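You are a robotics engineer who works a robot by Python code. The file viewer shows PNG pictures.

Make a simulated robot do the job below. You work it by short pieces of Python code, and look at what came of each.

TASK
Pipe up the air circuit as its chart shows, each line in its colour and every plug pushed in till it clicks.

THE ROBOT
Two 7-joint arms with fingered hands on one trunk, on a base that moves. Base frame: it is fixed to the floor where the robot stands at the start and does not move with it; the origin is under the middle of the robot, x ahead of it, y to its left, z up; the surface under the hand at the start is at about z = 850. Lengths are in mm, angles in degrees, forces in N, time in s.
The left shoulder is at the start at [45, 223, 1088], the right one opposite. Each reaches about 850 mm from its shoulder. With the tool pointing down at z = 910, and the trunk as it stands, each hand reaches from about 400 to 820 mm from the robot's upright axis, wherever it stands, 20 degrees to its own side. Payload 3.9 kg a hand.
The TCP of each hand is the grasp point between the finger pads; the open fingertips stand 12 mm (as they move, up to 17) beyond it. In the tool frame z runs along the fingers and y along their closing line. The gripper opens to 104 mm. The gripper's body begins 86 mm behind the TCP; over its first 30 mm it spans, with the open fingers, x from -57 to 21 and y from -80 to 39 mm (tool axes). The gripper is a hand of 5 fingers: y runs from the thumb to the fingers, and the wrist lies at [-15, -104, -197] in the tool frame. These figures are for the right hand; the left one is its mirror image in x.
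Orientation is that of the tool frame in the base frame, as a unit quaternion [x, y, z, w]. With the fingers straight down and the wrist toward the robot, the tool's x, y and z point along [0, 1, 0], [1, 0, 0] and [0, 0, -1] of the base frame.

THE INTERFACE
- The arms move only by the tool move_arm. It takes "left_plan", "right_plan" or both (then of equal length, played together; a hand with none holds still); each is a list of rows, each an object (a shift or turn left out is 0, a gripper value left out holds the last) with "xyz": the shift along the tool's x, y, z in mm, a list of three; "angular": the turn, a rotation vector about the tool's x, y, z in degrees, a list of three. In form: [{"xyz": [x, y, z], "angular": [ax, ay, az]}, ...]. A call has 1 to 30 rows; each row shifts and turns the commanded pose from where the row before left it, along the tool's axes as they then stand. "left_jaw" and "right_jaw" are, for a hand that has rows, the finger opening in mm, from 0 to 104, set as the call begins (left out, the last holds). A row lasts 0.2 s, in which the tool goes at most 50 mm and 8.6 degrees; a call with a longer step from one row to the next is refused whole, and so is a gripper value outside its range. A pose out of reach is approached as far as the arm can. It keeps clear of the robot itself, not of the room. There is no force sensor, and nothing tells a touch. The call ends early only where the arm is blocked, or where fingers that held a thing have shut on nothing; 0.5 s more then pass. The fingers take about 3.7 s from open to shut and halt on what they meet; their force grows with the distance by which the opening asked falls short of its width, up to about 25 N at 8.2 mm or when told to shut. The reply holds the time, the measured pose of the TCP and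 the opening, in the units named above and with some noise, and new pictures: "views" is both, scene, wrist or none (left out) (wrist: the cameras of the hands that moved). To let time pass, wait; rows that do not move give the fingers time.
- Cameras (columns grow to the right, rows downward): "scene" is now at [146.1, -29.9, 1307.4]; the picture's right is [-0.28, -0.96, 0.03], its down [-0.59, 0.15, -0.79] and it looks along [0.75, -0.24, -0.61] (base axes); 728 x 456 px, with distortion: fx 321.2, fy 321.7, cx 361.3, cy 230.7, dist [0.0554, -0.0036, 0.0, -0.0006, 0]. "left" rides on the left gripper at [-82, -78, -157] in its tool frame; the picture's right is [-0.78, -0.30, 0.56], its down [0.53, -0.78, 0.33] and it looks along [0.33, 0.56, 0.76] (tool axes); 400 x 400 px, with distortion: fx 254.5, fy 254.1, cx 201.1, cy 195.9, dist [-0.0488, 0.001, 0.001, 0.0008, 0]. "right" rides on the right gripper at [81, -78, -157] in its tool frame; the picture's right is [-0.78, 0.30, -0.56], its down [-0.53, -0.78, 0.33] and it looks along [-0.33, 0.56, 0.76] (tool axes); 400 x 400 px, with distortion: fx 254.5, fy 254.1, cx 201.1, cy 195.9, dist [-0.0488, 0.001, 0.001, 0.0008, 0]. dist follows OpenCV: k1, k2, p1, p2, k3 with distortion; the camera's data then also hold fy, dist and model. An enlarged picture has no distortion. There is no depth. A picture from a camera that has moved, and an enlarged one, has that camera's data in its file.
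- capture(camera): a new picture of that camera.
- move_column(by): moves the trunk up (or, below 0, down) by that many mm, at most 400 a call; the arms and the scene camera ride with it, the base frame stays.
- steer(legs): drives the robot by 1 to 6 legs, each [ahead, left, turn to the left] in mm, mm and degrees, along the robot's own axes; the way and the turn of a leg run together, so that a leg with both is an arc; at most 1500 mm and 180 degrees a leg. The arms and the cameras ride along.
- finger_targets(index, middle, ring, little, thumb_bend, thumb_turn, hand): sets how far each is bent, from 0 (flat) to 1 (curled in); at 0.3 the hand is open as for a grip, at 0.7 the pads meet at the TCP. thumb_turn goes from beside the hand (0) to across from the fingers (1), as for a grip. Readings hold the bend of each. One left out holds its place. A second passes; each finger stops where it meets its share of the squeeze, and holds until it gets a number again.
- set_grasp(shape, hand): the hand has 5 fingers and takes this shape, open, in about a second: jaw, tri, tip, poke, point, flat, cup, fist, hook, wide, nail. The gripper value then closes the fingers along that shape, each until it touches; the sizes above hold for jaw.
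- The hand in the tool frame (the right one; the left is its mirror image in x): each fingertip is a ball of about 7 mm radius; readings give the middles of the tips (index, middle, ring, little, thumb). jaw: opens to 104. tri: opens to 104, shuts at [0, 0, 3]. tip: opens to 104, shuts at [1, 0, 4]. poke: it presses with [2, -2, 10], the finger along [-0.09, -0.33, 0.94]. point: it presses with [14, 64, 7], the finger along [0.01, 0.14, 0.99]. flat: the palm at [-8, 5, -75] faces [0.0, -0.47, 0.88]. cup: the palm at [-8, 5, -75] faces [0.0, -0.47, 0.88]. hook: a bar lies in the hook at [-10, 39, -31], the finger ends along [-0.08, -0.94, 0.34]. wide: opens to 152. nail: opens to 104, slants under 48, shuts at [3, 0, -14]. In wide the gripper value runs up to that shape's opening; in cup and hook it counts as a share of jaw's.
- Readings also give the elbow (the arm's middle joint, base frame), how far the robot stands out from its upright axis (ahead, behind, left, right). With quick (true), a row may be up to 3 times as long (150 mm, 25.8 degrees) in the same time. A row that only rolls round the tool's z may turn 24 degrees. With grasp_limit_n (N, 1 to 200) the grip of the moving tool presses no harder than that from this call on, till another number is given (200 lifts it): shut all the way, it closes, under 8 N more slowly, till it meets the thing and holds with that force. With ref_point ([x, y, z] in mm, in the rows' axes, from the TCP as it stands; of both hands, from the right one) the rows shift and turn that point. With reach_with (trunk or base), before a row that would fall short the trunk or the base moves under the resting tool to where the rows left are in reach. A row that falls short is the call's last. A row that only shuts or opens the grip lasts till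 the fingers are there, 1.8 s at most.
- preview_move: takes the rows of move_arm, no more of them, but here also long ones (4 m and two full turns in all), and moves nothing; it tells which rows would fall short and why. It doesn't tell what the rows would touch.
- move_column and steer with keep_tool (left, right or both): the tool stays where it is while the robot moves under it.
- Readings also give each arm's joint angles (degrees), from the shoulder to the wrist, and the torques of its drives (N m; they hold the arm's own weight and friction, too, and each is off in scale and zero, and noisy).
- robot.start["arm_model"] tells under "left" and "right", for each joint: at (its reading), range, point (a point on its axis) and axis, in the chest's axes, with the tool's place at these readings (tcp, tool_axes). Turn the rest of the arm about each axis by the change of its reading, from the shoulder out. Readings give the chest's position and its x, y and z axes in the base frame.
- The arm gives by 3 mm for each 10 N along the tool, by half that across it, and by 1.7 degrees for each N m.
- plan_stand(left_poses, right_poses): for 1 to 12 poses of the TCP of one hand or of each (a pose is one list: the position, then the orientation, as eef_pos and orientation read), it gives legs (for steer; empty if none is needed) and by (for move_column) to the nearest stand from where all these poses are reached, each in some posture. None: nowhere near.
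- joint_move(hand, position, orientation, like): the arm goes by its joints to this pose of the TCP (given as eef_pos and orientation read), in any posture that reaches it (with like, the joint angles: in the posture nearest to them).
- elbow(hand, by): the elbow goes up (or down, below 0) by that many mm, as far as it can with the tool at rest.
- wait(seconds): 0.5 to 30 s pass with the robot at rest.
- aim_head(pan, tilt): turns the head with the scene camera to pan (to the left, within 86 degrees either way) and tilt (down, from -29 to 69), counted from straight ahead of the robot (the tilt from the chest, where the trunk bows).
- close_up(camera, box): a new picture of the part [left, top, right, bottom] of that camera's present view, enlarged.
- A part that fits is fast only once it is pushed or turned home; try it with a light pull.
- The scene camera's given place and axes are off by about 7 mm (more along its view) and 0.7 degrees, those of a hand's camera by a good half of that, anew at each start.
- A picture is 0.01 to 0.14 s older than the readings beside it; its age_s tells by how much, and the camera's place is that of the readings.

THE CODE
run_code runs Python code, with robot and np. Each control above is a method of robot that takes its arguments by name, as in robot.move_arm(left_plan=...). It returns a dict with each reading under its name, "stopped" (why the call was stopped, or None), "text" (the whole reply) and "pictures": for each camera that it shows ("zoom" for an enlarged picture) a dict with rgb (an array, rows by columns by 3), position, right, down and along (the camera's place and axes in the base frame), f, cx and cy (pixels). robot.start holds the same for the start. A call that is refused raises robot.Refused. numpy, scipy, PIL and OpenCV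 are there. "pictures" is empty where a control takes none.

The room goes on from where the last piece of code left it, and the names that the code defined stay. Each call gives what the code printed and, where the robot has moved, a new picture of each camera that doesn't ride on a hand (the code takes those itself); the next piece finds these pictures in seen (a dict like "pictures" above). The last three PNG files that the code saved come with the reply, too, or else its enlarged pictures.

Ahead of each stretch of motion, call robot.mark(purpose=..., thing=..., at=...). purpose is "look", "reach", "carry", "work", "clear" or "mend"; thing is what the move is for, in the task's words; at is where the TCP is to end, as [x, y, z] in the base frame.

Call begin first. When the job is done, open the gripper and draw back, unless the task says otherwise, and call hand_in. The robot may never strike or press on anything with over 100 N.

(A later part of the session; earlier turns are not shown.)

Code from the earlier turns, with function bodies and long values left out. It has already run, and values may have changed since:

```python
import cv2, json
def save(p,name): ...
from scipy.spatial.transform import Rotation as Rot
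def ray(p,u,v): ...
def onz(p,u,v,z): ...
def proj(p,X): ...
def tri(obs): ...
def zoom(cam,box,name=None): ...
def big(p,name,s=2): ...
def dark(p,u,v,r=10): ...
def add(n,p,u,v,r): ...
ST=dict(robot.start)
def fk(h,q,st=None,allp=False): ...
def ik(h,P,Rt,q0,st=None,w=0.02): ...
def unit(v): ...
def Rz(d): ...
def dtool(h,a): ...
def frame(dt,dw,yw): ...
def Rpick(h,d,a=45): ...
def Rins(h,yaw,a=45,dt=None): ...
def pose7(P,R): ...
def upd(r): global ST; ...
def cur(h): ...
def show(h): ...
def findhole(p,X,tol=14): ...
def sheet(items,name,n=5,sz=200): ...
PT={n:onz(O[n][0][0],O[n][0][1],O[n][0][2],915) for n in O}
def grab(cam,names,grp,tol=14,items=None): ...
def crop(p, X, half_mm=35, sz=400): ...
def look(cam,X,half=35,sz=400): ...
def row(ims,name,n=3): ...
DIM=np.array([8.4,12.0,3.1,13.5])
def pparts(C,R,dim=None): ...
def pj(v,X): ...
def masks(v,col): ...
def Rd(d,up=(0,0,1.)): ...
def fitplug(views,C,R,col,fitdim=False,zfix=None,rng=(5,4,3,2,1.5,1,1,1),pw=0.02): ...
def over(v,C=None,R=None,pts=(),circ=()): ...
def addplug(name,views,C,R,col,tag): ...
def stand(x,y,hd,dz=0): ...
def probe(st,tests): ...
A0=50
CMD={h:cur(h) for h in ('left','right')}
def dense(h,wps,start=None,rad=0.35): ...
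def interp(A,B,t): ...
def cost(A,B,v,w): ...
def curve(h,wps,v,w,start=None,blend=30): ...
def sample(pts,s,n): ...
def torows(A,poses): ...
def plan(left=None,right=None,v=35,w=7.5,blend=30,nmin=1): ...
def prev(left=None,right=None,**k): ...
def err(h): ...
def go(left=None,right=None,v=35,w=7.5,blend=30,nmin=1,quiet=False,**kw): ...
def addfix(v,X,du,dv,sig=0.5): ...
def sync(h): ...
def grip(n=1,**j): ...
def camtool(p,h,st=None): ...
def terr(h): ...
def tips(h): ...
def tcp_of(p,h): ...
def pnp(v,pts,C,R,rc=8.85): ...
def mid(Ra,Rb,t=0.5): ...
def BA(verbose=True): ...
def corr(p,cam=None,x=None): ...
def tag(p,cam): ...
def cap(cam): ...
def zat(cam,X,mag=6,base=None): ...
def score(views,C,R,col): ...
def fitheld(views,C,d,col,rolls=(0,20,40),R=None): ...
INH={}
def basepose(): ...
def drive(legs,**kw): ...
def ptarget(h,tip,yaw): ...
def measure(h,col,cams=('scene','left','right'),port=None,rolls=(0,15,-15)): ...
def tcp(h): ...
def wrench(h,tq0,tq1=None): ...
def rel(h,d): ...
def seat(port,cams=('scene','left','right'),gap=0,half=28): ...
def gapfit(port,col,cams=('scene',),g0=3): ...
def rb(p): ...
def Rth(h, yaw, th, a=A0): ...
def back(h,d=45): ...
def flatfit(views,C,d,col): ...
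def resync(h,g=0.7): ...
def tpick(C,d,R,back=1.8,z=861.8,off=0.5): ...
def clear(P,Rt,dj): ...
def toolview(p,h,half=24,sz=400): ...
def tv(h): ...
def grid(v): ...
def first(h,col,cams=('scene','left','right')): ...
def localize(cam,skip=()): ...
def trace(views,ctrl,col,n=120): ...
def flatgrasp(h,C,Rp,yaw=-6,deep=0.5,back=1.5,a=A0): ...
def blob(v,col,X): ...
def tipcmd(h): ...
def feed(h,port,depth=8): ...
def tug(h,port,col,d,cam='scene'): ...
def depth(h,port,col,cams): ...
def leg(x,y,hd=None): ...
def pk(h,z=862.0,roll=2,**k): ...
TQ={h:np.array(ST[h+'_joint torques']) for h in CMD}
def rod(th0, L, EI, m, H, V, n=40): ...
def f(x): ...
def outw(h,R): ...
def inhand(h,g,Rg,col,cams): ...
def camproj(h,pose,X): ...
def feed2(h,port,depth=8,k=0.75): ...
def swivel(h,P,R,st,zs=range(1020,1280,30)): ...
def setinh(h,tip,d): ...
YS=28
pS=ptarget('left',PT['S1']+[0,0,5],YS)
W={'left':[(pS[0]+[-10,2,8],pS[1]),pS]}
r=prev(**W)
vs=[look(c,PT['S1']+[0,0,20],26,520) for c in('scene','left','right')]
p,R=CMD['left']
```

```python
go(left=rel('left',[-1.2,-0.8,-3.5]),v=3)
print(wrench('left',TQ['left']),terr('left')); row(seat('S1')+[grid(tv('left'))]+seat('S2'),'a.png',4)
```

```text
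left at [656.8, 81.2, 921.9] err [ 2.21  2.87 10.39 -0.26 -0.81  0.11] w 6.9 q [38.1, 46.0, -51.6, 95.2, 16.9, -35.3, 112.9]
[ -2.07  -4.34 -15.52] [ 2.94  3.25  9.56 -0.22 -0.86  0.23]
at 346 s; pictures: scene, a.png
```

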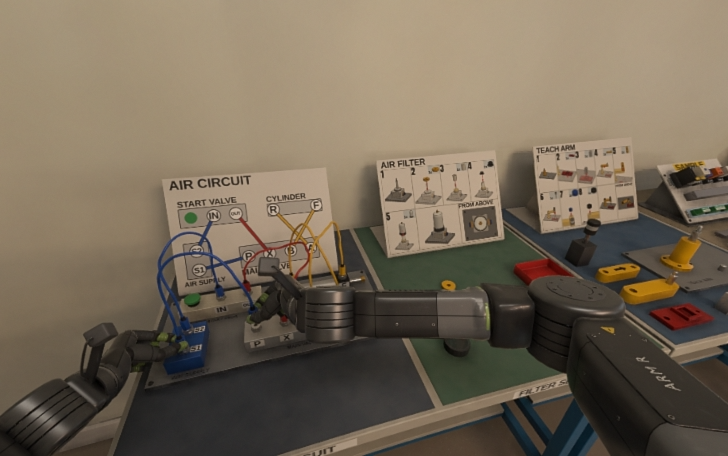

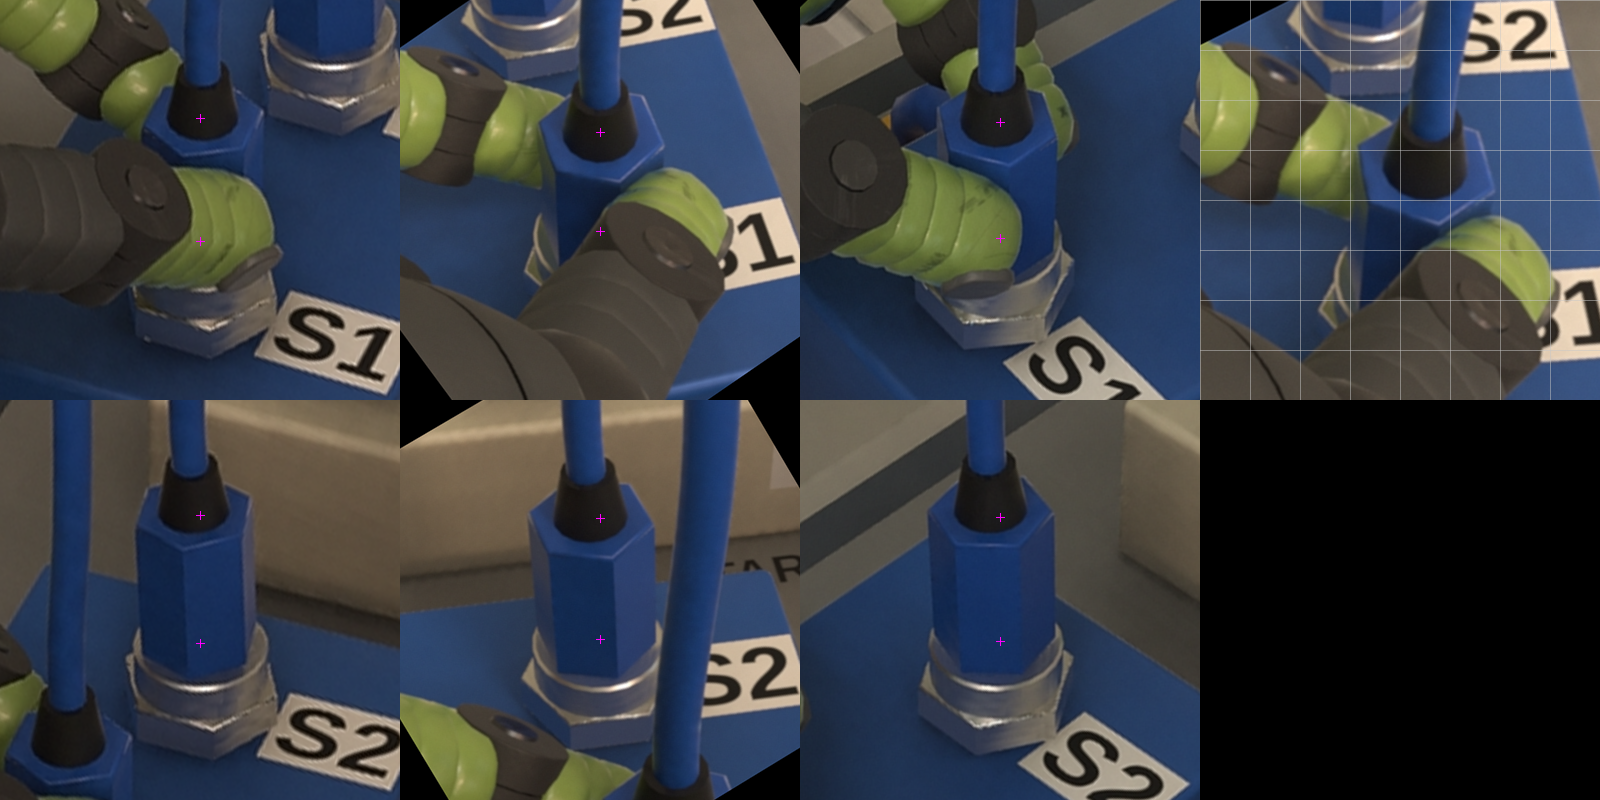

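```python
robot.mark(purpose='work',thing='light pull on the plug in S1',at=(CMD['left'][0]+[2,1.5,18.5]).tolist())
go(left=rel('left',[2,1.5,18.5]),v=6); print(wrench('left',TQ['left']),terr('left')); row(seat('S1')+[grid(tv('left'))],'a.png',4)
for p,y in [([625,135,975],28),([625,135,975],0),([625,135,975],-20),([610,120,965],-10),([600,150,990],-20),([620,170,990],-15)]:
    print(p,y,camproj('left',(np.array(p,float),Rins('left',y,A0)),PT['P']+[0,0,15]),camproj('left',(np.array(p,float),Rins('left',y,A0)),CMD['right'][0])[0])
```

```text
left at [656.2, 79.9, 925.4] err [-0.39  0.07 -4.61  0.18  0.42  0.09] w 6.3 q [39.0, 46.5, -51.9, 96.5, 19.1, -37.3, 111.9]
[-0.06 -0.56  8.17] [ 1.4   0.14 -6.21  0.15  0.36 -0.02]
[625, 135, 975] 28 (array([375.64, 288.85]), array([ 524.54,  158.43, 1138.39])) [505.67 342.43]
[625, 135, 975] 0 (array([327.  , 213.14]), array([ 547.3 ,  202.85, 1138.39])) [427.28 218.32]
[625, 135, 975] -20 (array([286.73, 176.62]), array([ 575.19,  225.33, 1138.39])) [372.39 162.93]
[610, 120, 965] -10 (array([296.21, 182.36]), array([ 545.26,  200.31, 1128.39])) [387.14 172.88]
[600, 150, 990] -20 (array([275.48, 169.08]), array([ 550.19,  240.33, 1153.39])) [349.39 154.59]
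[620, 170, 990] -15 (array([304.43, 182.59]), array([ 562.51,  255.65, 1153.39])) [385.96 173.39]
at 348 s; pictures: scene, a.png
```

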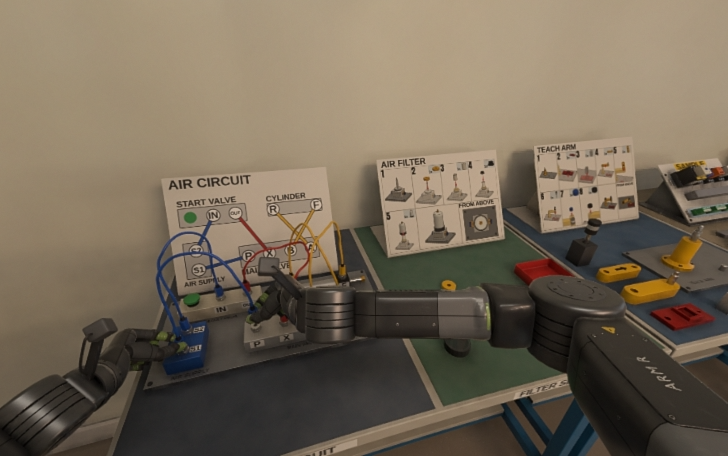

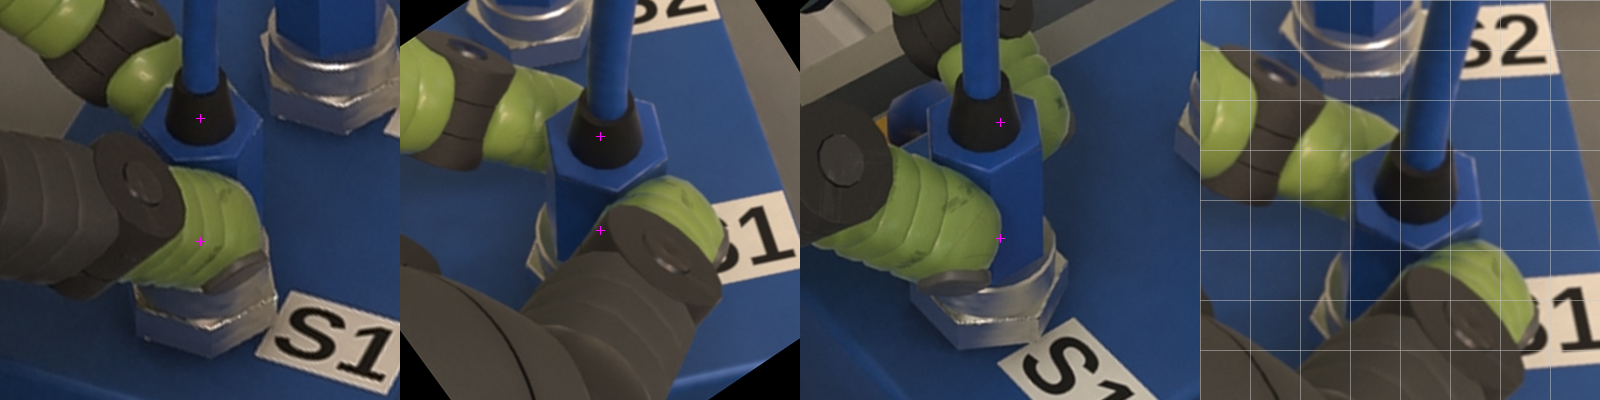

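```python
YP=-68
W={'left':[back('left',50),(np.array([622,140,975.]),Rins('left',2,A0))],'right':[(np.array([626,-64,958.]),Rins('right',YP,A0))]}
r=prev(**W); print(ST['right_elbow'],ST['right_joint angles'])
print(swivel('right',*W['right'][0],None,range(1050,1260,20))); print(swivel('right',PT['P']+[0,0,12],Rins('right',YP,A0),None,range(1050,1260,20)))
r=prev(right=W['right']+[(PT['P']+[0,0,35],Rins('right',YP,A0)),(PT['P']+[0,0,0],Rins('right',YP,A0))])
```

```text
7 every row is in reach
left fingertips at the last pose, as now bent (base frame): [[632.0, 136.0, 973.0], [618.0, 190.0, 1005.0], [615.0, 206.0, 998.0], [613.0, 217.0, 991.0], [609.0, 139.0, 972.0]]
right fingertips at the last pose, as now bent (base frame): [[634.0, -75.0, 956.0], [578.0, -80.0, 989.0], [563.0, -84.0, 980.0], [552.0, -88.0, 974.0], [623.0, -52.0, 955.0]]
[297.0, -436.3, 1139.0] [74.3, 28.1, -87.7, 101.4, -157.0, 52.2, -50.4]
[(1050, -19, 5), (1070, -14, 5), (1090, -9, 5), (1110, -4, 5), (1130, 0, 5), (1150, 4, 5), (1170, 9, 5), (1190, 13, 5), (1210, 18, 5), (1230, 20, 2), (1250, 17, 2)]
[(1050, -20, 5), (1070, -14, 5), (1090, -8, 5), (1110, -2, 5), (1130, 2, 5), (1150, 8, 5), (1170, 13, 5), (1190, 17, 2), (1210, 14, 2), (1230, 10, 3), (1250, 2, 3)]
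9 every row is in reach
right fingertips at the last pose, as now bent (base frame): [[670.0, -72.0, 906.0], [614.0, -77.0, 939.0], [599.0, -81.0, 930.0], [588.0, -85.0, 924.0], [659.0, -49.0, 905.0]]
at 348 s; pictures: scene
```

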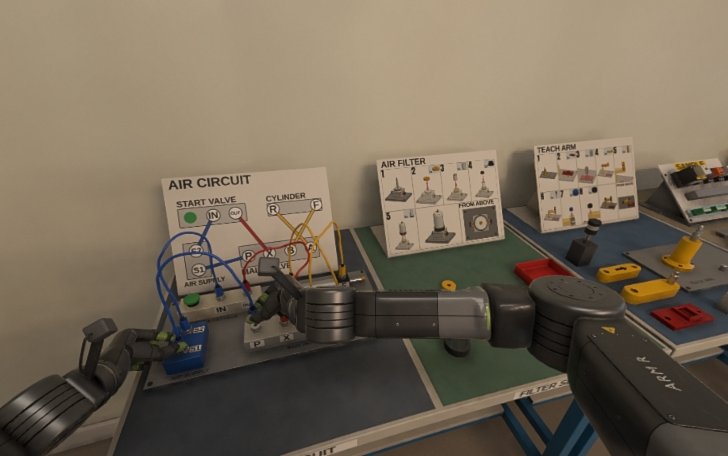

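```python
robot.mark(purpose='clear',thing='plug in S1',at=[622,140,975])
grip(left=31)
robot.mark(purpose='carry',thing='blue plug to port P',at=(PT['P']+[0,0,33]).tolist())
go(**W,v=16,w=6,blend=15); print(ST['right_elbow'])
for c in('scene','left','right'): localize(c)
ims=first('right','blue')+[grid(tv('right'))]; row([i if i is not None else np.zeros((400,400,3),np.uint8) for i in ims],'a.png',4)
row([cap('left'),cap('right')],'b.png',2)
```

```text
left w 32.4 tips [[-0.1, 23.4, 3.9], [-0.4, -24.0, 1.9]] err [-0.49  0.17  0.39  0.07  0.13 -0.05]
left at [622.2, 138.5, 974.9] err [ 0.2  -1.5  -0.1  -0.13  0.19  0.14] w 31.8 q [60.8, 63.8, -73.4, 91.3, 100.3, -22.8, 36.2]
right at [623.9, -64.1, 956.7] err [-2.1  -0.1  -1.3  -0.31  0.15  0.14] w 12.7 q [81.5, 3.0, -106.0, 83.4, -155.4, 88.7, -7.5]
[351.8, -305.0, 1165.8]
scene not localized
left ['P'] [-0.27  0.3   0.1  -0.04 -0.04  0.02] chi2 0.4
right ['P'] [-0.45  0.46 -0.14 -0.05 -0.05  0.01] chi2 0.7
held C [626.7  -64.74 953.99] d [0.039, -0.044, -0.998] tilt 3.4 tip [627.68 -65.85 929.08] scores [160, 160, 160, 158]
right in hand [-2.83  0.95  2.87] [-0.75  0.06  0.66] roll 58.96223464992758
at 352 s; pictures: scene, a.png, b.png
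```

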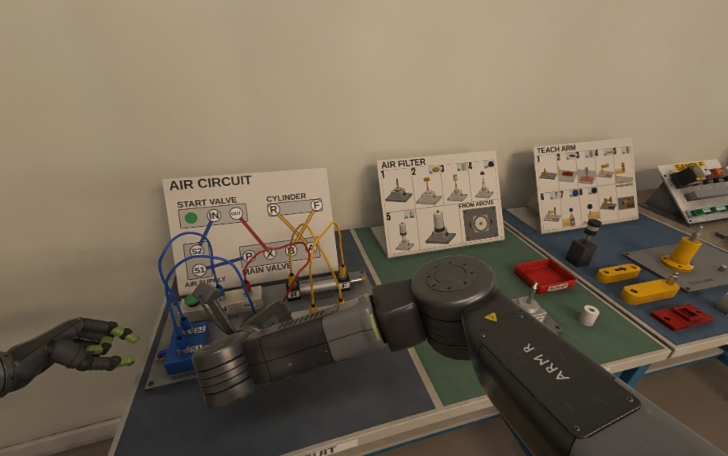

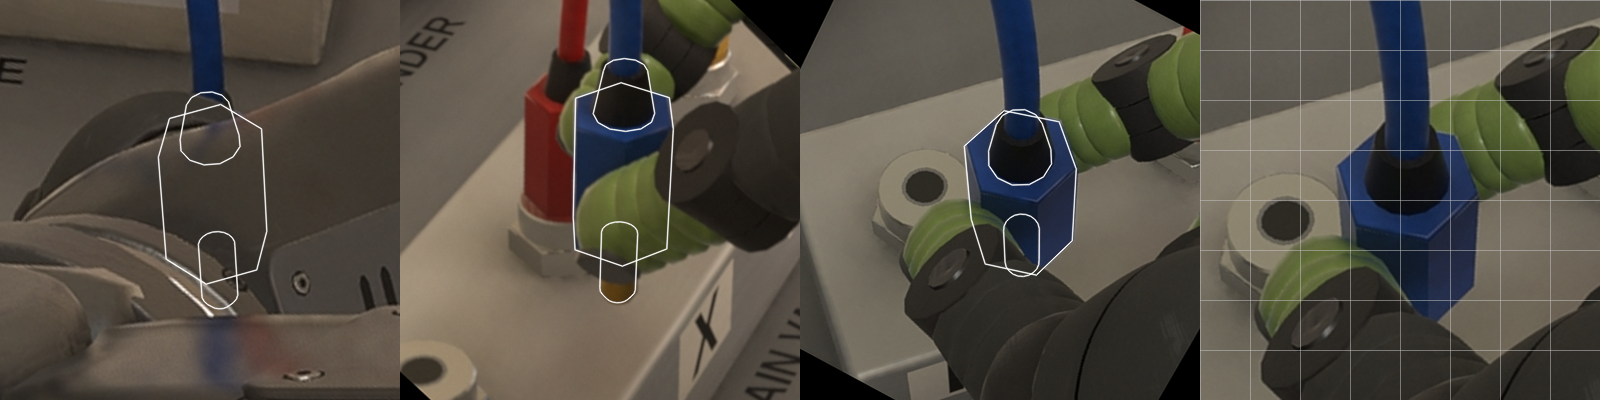

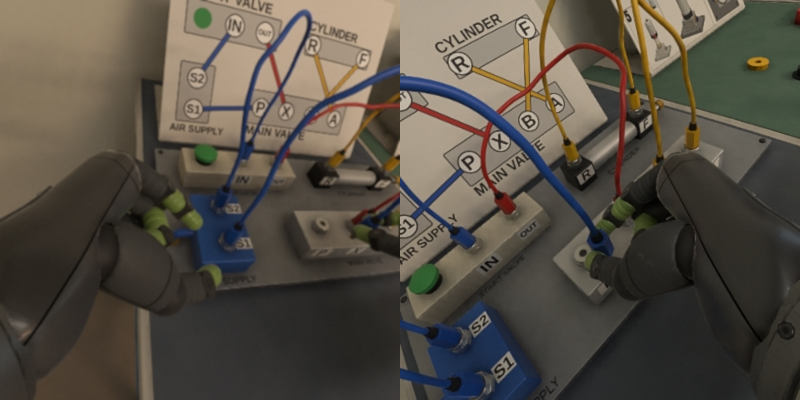

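```python
pP=ptarget('right',PT['P']+[0,0,5.5],YP)
W={'right':[(pP[0]+[-8,0,5],pP[1]),pP]}
r=prev(**W); assert 'every row' in r['text']
go(**W,v=12,blend=6)
localize('left')
ims=measure('right','blue',cams=('left','right'),port='P'); vs=[look(c,PT['P']+[0,0,18],26) for c in('left','right')]; row(ims+vs,'a.png',4); print(terr('right'))
```

```text
2 every row is in reach
right fingertips at the last pose, as now bent (base frame): [[670.0, -71.0, 940.0], [615.0, -78.0, 975.0], [599.0, -82.0, 966.0], [588.0, -85.0, 961.0], [658.0, -48.0, 940.0]]
right at [661.6, -61.1, 940.7] err [ 0.22 -0.64 -1.72 -0.25  0.09 -0.01] w 13.5 q [79.9, 0.5, -104.7, 72.3, -153.5, 80.0, -11.0]
left not localized
held C [664.23 -63.08 935.25] d [0.044, -0.081, -0.996] tilt 5.3 tip [665.31 -65.11 910.41] scores [132, 69, 107]
right in hand [-4.15  3.89  5.83] [-0.74  0.15  0.66] ('tip-port', array([ 3.39, -4.09,  2.51]))
[ 2.16 -1.08 -0.14 -0.16  0.07 -0.01]
at 354 s; pictures: scene, a.png
```

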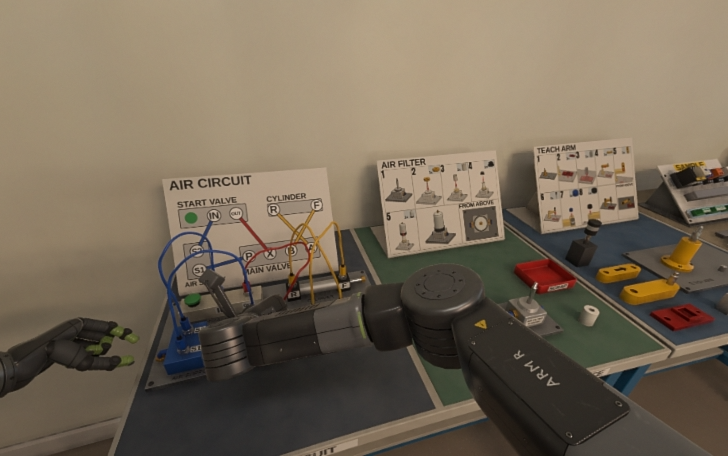

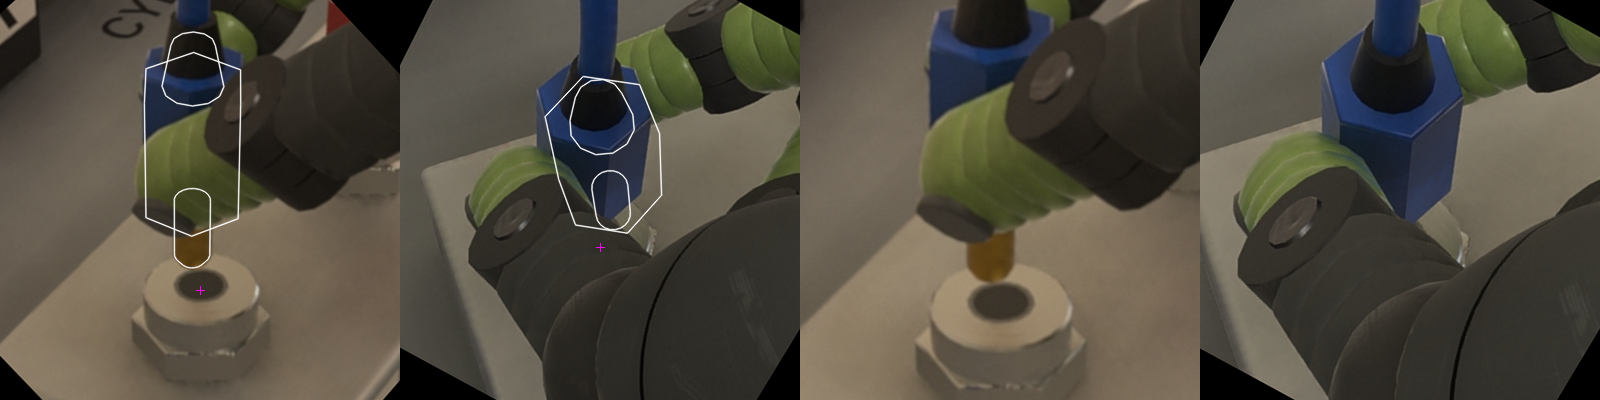

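```python
def ortho(v,X,half,z,sz=600):
    u=(np.arange(sz)-sz/2)/sz*2*half; Y,Xx=np.meshgrid(-u,-u); Pw=np.c_[Xx.ravel()+X[0],Y.ravel()+X[1],np.full(sz*sz,z)]
    q=pj(v,Pw).astype(np.float32); return cv2.remap(v['rgb'],q[:,0].reshape(sz,sz),q[:,1].reshape(sz,sz),cv2.INTER_CUBIC)
vL=look('left',PT['P']+[0,0,5],55,900); vR=look('right',PT['P']+[0,0,5],55,900)
print(findhole(vL['src'],PT['P'],5.5),proj(corr(vL['src']),PT['P']))
u,v_,_,_=findhole(vL['src'],PT['P'],5.5); hh=onz(corr(vL['src']),u,v_,PT['P'][2]) if False else None
a=ortho(vL,PT['P'],50,897); b=ortho(vR,PT['P'],50,897); c=ortho(vL,PT['P'],50,PT['P'][2])
row([grid({'rgb':a}),grid({'rgb':b}),grid({'rgb':c})],'a.png',3)
```

```text
(np.float64(193.07017595526239), np.float64(198.8433757619048), np.float64(2.0168951160466957), np.float64(-0.3166508317847896)) [187.23 205.9 ]
at 354 s; pictures: a.png
```

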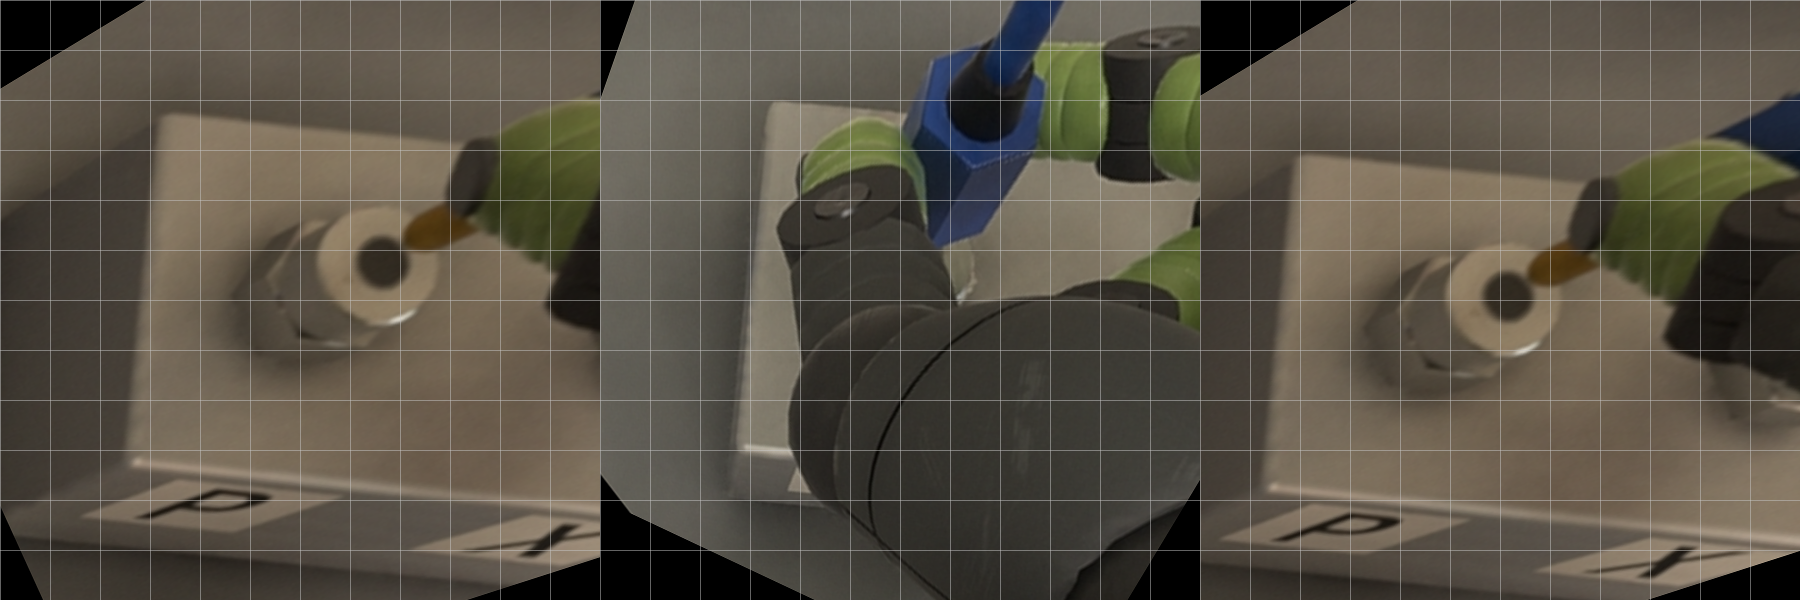

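```python
def shifted(v,d): q=dict(v); q['position']=v['position']+np.array(d,float); return q
wL=shifted(look('left',PT['P']+[0,0,16],28,750),[-0.6,1.33,0]); wR=shifted(look('right',PT['P']+[0,0,16],28,750),[-2.3,2.8,-1.2])
def ringd(im,v,C,r,col):
    t=np.linspace(0,2*np.pi,60); q=pj(v,C+np.c_[r*np.cos(t),r*np.sin(t),0*t])
    for a in q: cv2.circle(im,(int(round(a[0])),int(round(a[1]))),1,col,-1)
ims=[]
for v in (wL,wR):
    im=v['rgb'].copy(); ringd(im,v,PT['P'],9.2,(255,0,255)); ringd(im,v,PT['P'],3.5,(255,0,255)); ringd(im,v,PT['P']-[0,0,5],11.5,(0,255,255)); ims.append(im)
row(ims,'a.png',2)
```

```text
at 354 s; pictures: a.png
```

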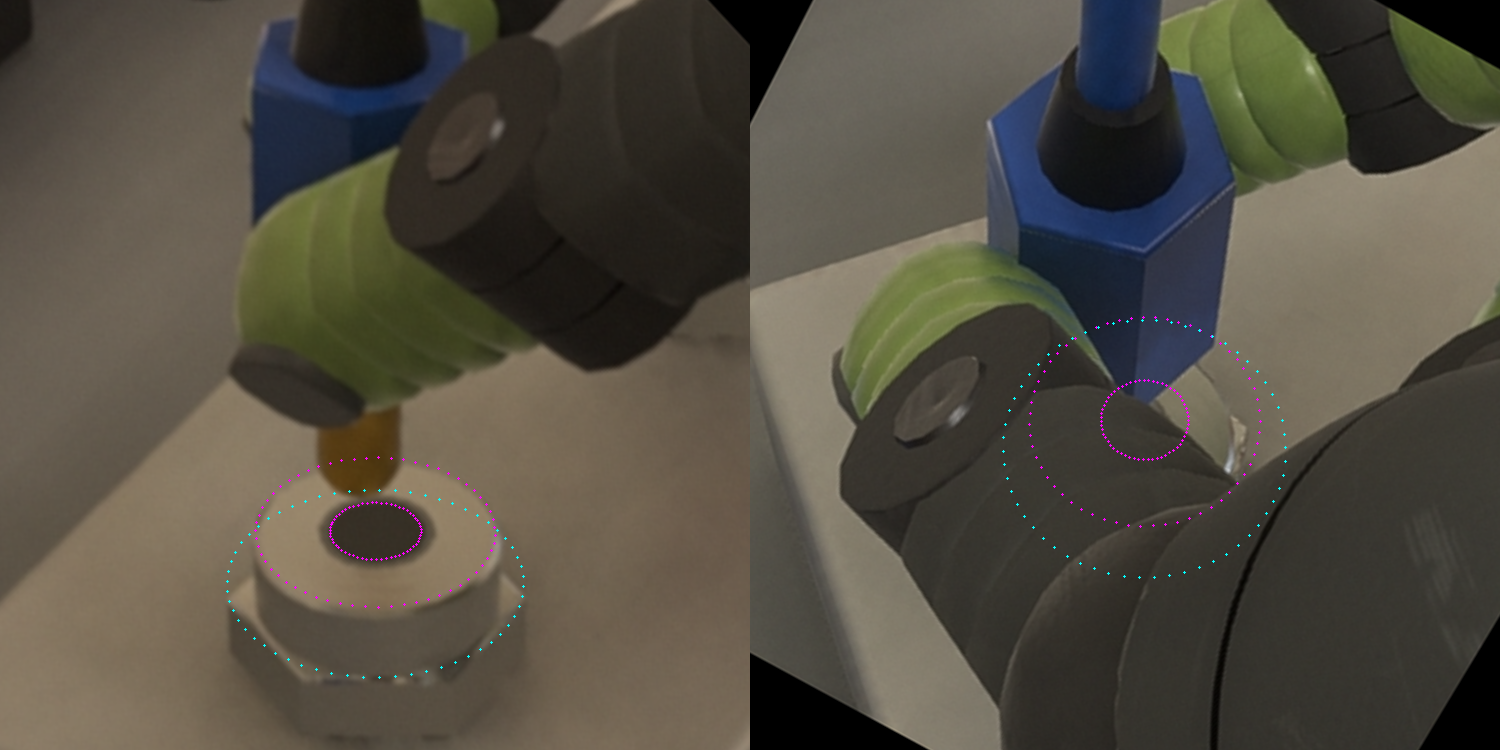

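```python
setinh('right',PT['P']+[1.25,0.55,5.0],[-0.008,0.028,-1]); feed2('right','P'); row(seat('P',('left','right'))+[grid(tv('right'))],'a.png',4)
```

```text
right in hand [-2.34  1.66  4.15] [-0.75  0.03  0.66]
right at [661.1, -59.1, 929.3] err [ 1.15  1.29 -0.1   0.05 -0.01  0.18] w 11.3 q [78.8, -0.4, -105.9, 70.9, -154.8, 79.7, -10.3]
force [-3.34 -2.43 -4.24] [ 0.21  1.71  0.88  0.06 -0.05  0.2 ]
at 356 s; pictures: scene, a.png
```

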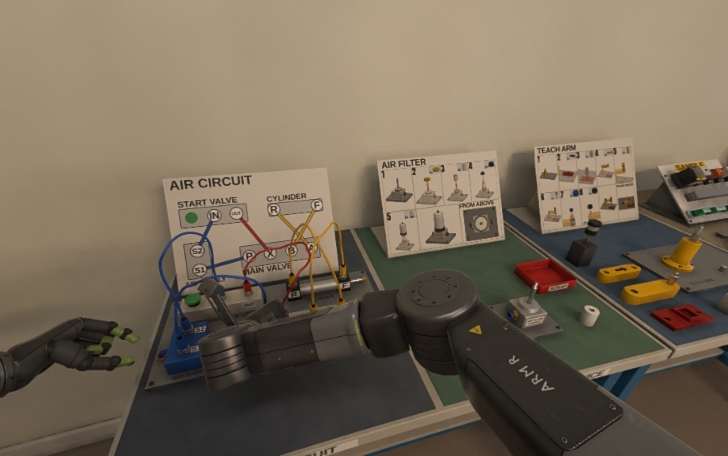

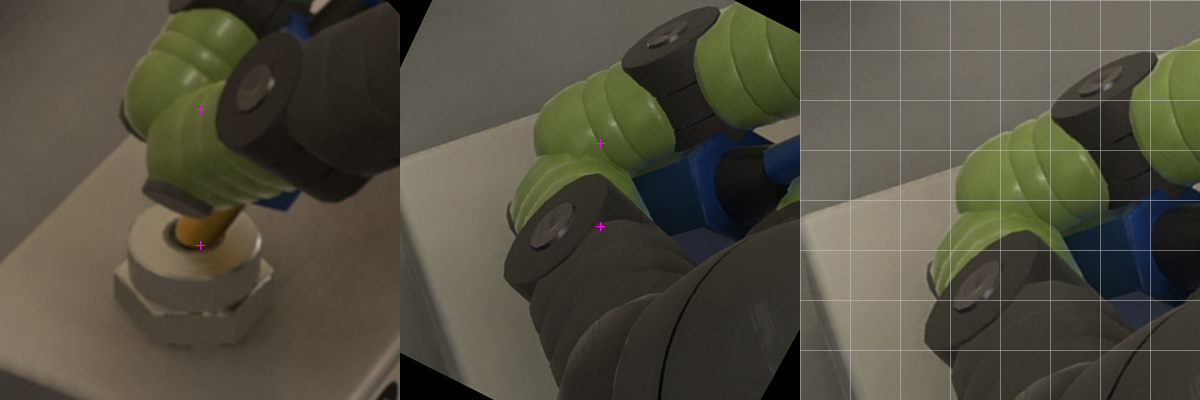

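```python
upd(robot.wait(seconds=0.5)); show('right')
vs=[look(c,PT['P']+[-8,-4,20],40,520) for c in('scene','left','right')]; row(vs,'a.png',3)
row([cv2.resize(cap(c)['rgb'],(780,780),interpolation=cv2.INTER_CUBIC) for c in('left','right')],'b.png',2)
zoom('scene',[130,215,380,400],'c.png')
```

```text
right pos [661.1, -59.0, 929.6] w 6.0 q [78.8, -0.4, -105.9, 71.0, -155.0, 79.7, -10.2] 
  tips [[2.6, 2.8, 1.1], [-8.1, -3.3, -59.0], [-25.1, -5.4, -64.8], [-37.1, -5.7, -70.0], [-2.8, -3.7, -0.1]] bend [0.72, 1.0, 1.0, 1.0, 0.69, 1.0] 
  tq [21.02, 0.42, 4.07, 0.22, 0.11, 0.72, -0.3] elbow [350.1, -284.8, 1150.0]
at 358 s; pictures: scene, a.png, b.png, c.png
```

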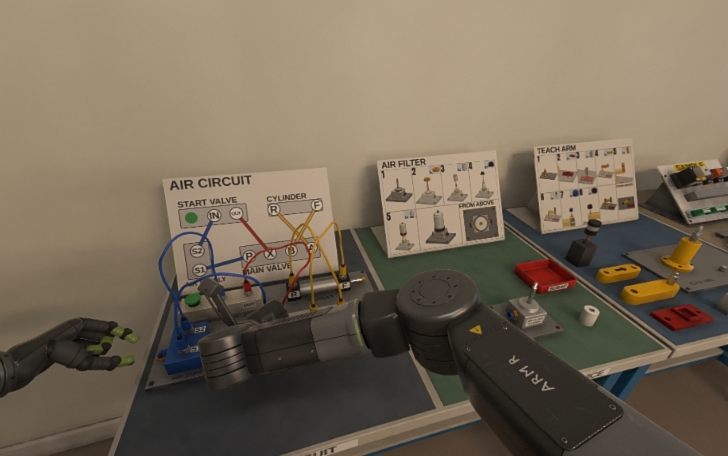

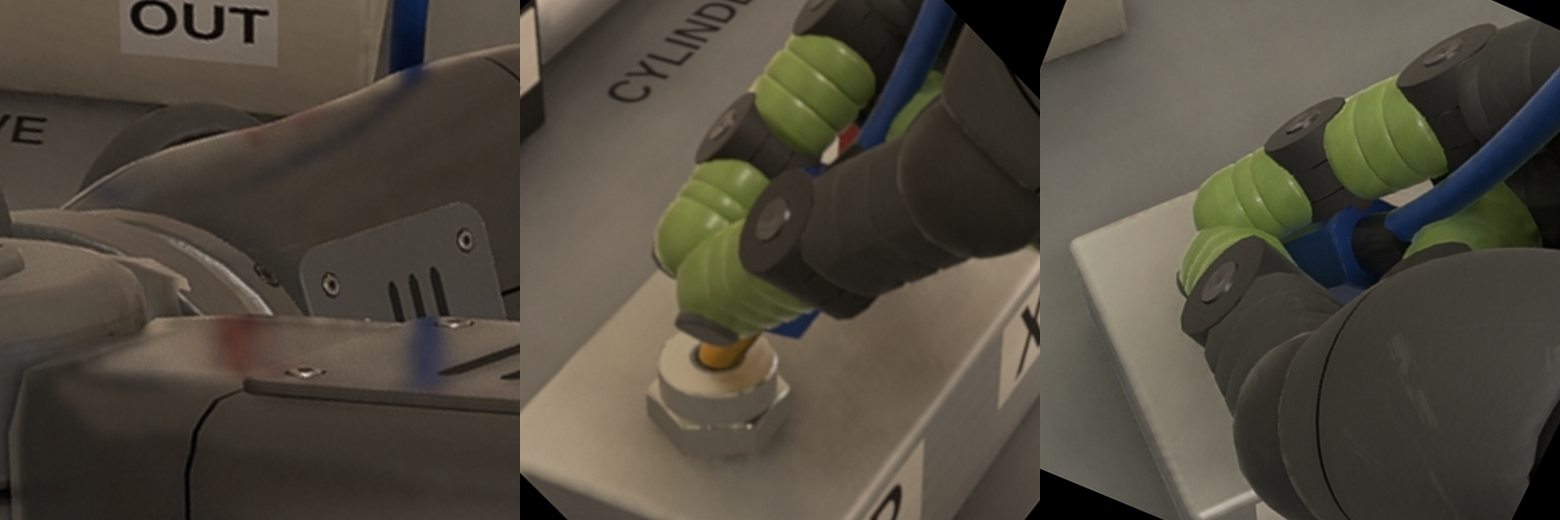

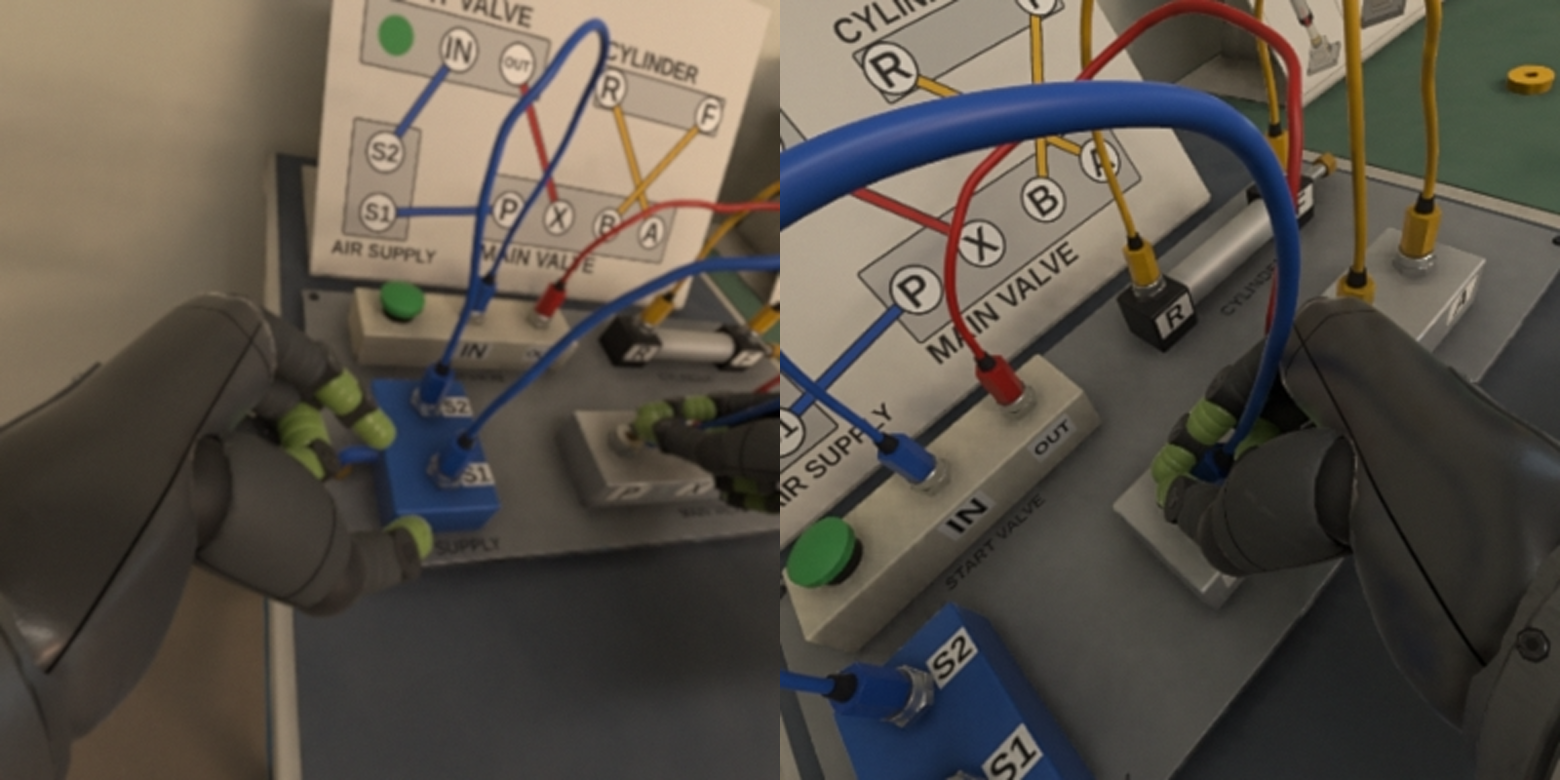

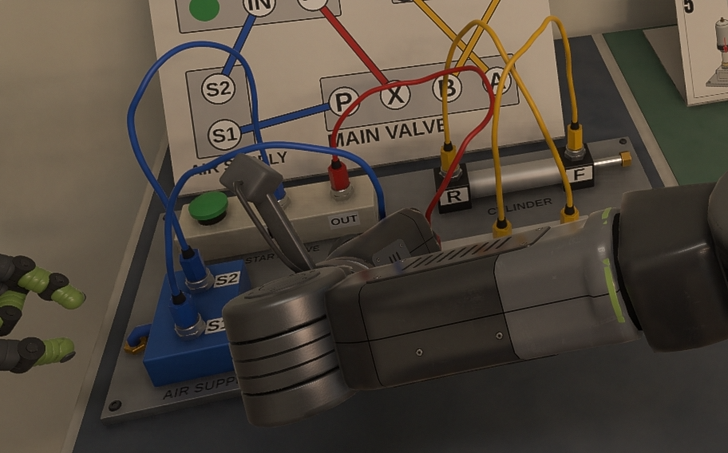

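```python
vs=[look(c,PT['P']+[-15,-12,38],55,780) for c in('left','right')]
ims=[]
for v in vs:
    im=grid(v); ringd(im,v,PT['P'],9.2,(255,0,255)); ims.append(im)
row(ims,'a.png',2); print(terr('right'))
```

```text
[ 1.56  1.06  0.69  0.15 -0.03  0.19]
at 358 s; pictures: a.png
```

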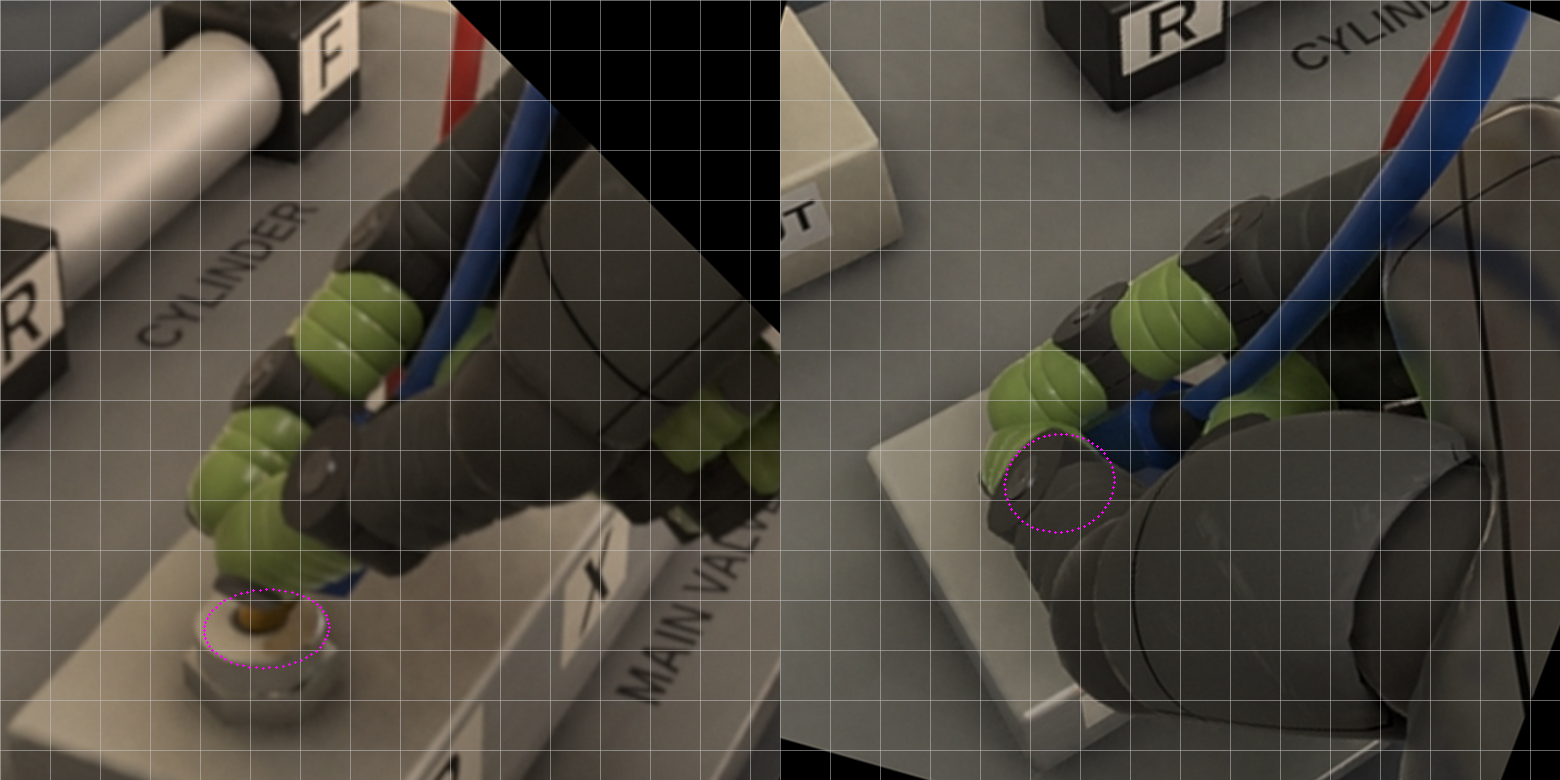

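```python
def pxshift(v,du,dv): q=dict(v); q['cx']=v['cx']+du; q['cy']=v['cy']+dv; return q
vL=pxshift(vs[0],-8,-11); vR=shifted(vs[1],[-0.7,0.5,-0.2])
Lp=np.array([(380,425),(410,388),(435,345),(470,275),(505,190),(538,100),(565,0),(580,-100)],float)
t=np.linspace(0,len(Lp)-1,400); Lc=np.c_[np.interp(t,range(len(Lp)),Lp[:,0]),np.interp(t,range(len(Lp)),Lp[:,1])]
p,R=tcp('right')
for u,v in [(415,405),(470,365),(540,290),(620,190),(680,100),(715,20)]:
    o,d=ray(vR,u,v); ds=np.arange(80,220,0.25); X=o+ds[:,None]*d; q=pj(vL,X); e=np.linalg.norm(q[:,None]-Lc[None],axis=2).min(1); X=X[e.argmin()]
    print((X-PT['P']).round(1),round(np.linalg.norm(X-PT['P']),1),'tool',(R.T@(X-p)).round(1),e.min().round(1))
print('port in tool',R.T@(PT['P']-p)); print(R.round(2))
```

```text
[-24.   -9.3  47.2] 53.8 tool [  1.8   0.4 -36. ] 1.3
[-19.4 -23.   37.9] 48.4 tool [ -5.5  15.1 -31. ] 3.0
[-28.7 -24.5  65.6] 75.7 tool [  9.3  12.  -56. ] 0.3
[-32.4 -30.5  83.6] 94.7 tool [ 19.2  15.4 -72.3] 0.4
[-33.  -36.   94.6] 106.5 tool [ 25.8  19.9 -81.6] 0.3
[-31.6 -40.3 102. ] 114.1 tool [ 31.3  24.1 -86.8] 9.1
port in tool [-16.81   2.52  14.37]
[[ 0.62  0.38  0.69]
 [ 0.22 -0.93  0.31]
 [ 0.75 -0.04 -0.66]]
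at 358 s; pictures: none, as the robot has not moved
```

```python
T0=PT['P']+[0.7,0.3,-2.0]
def sphere(v,u,w,C,r):
    o,d=ray(v,u,w); b=(C-o)@d; s=b-np.sqrt(b*b-((C-o)@(C-o)-r*r)); return o+s*d
bt=sphere(vR,410,410,T0,44.8); dP=unit(T0-bt); print(bt-PT['P'],dP,np.degrees(np.arccos(-dP[2])))
w2=[pxshift(look('left',PT['P']+[-10,-5,20],30,780),-15,-20),shifted(look('right',PT['P']+[-10,-5,20],30,780),[-0.7,0.5,-0.2])]
row([over(v,T0-dP*24.95,Rd(dP),pts=[PT['P']]) for v in w2],'a.png',2); row(w2,'b.png',2)
```

```text
[-19.22 -12.35  36.08] [ 0.44  0.28 -0.85] 31.78719532691994
at 358 s; pictures: a.png, b.png
```

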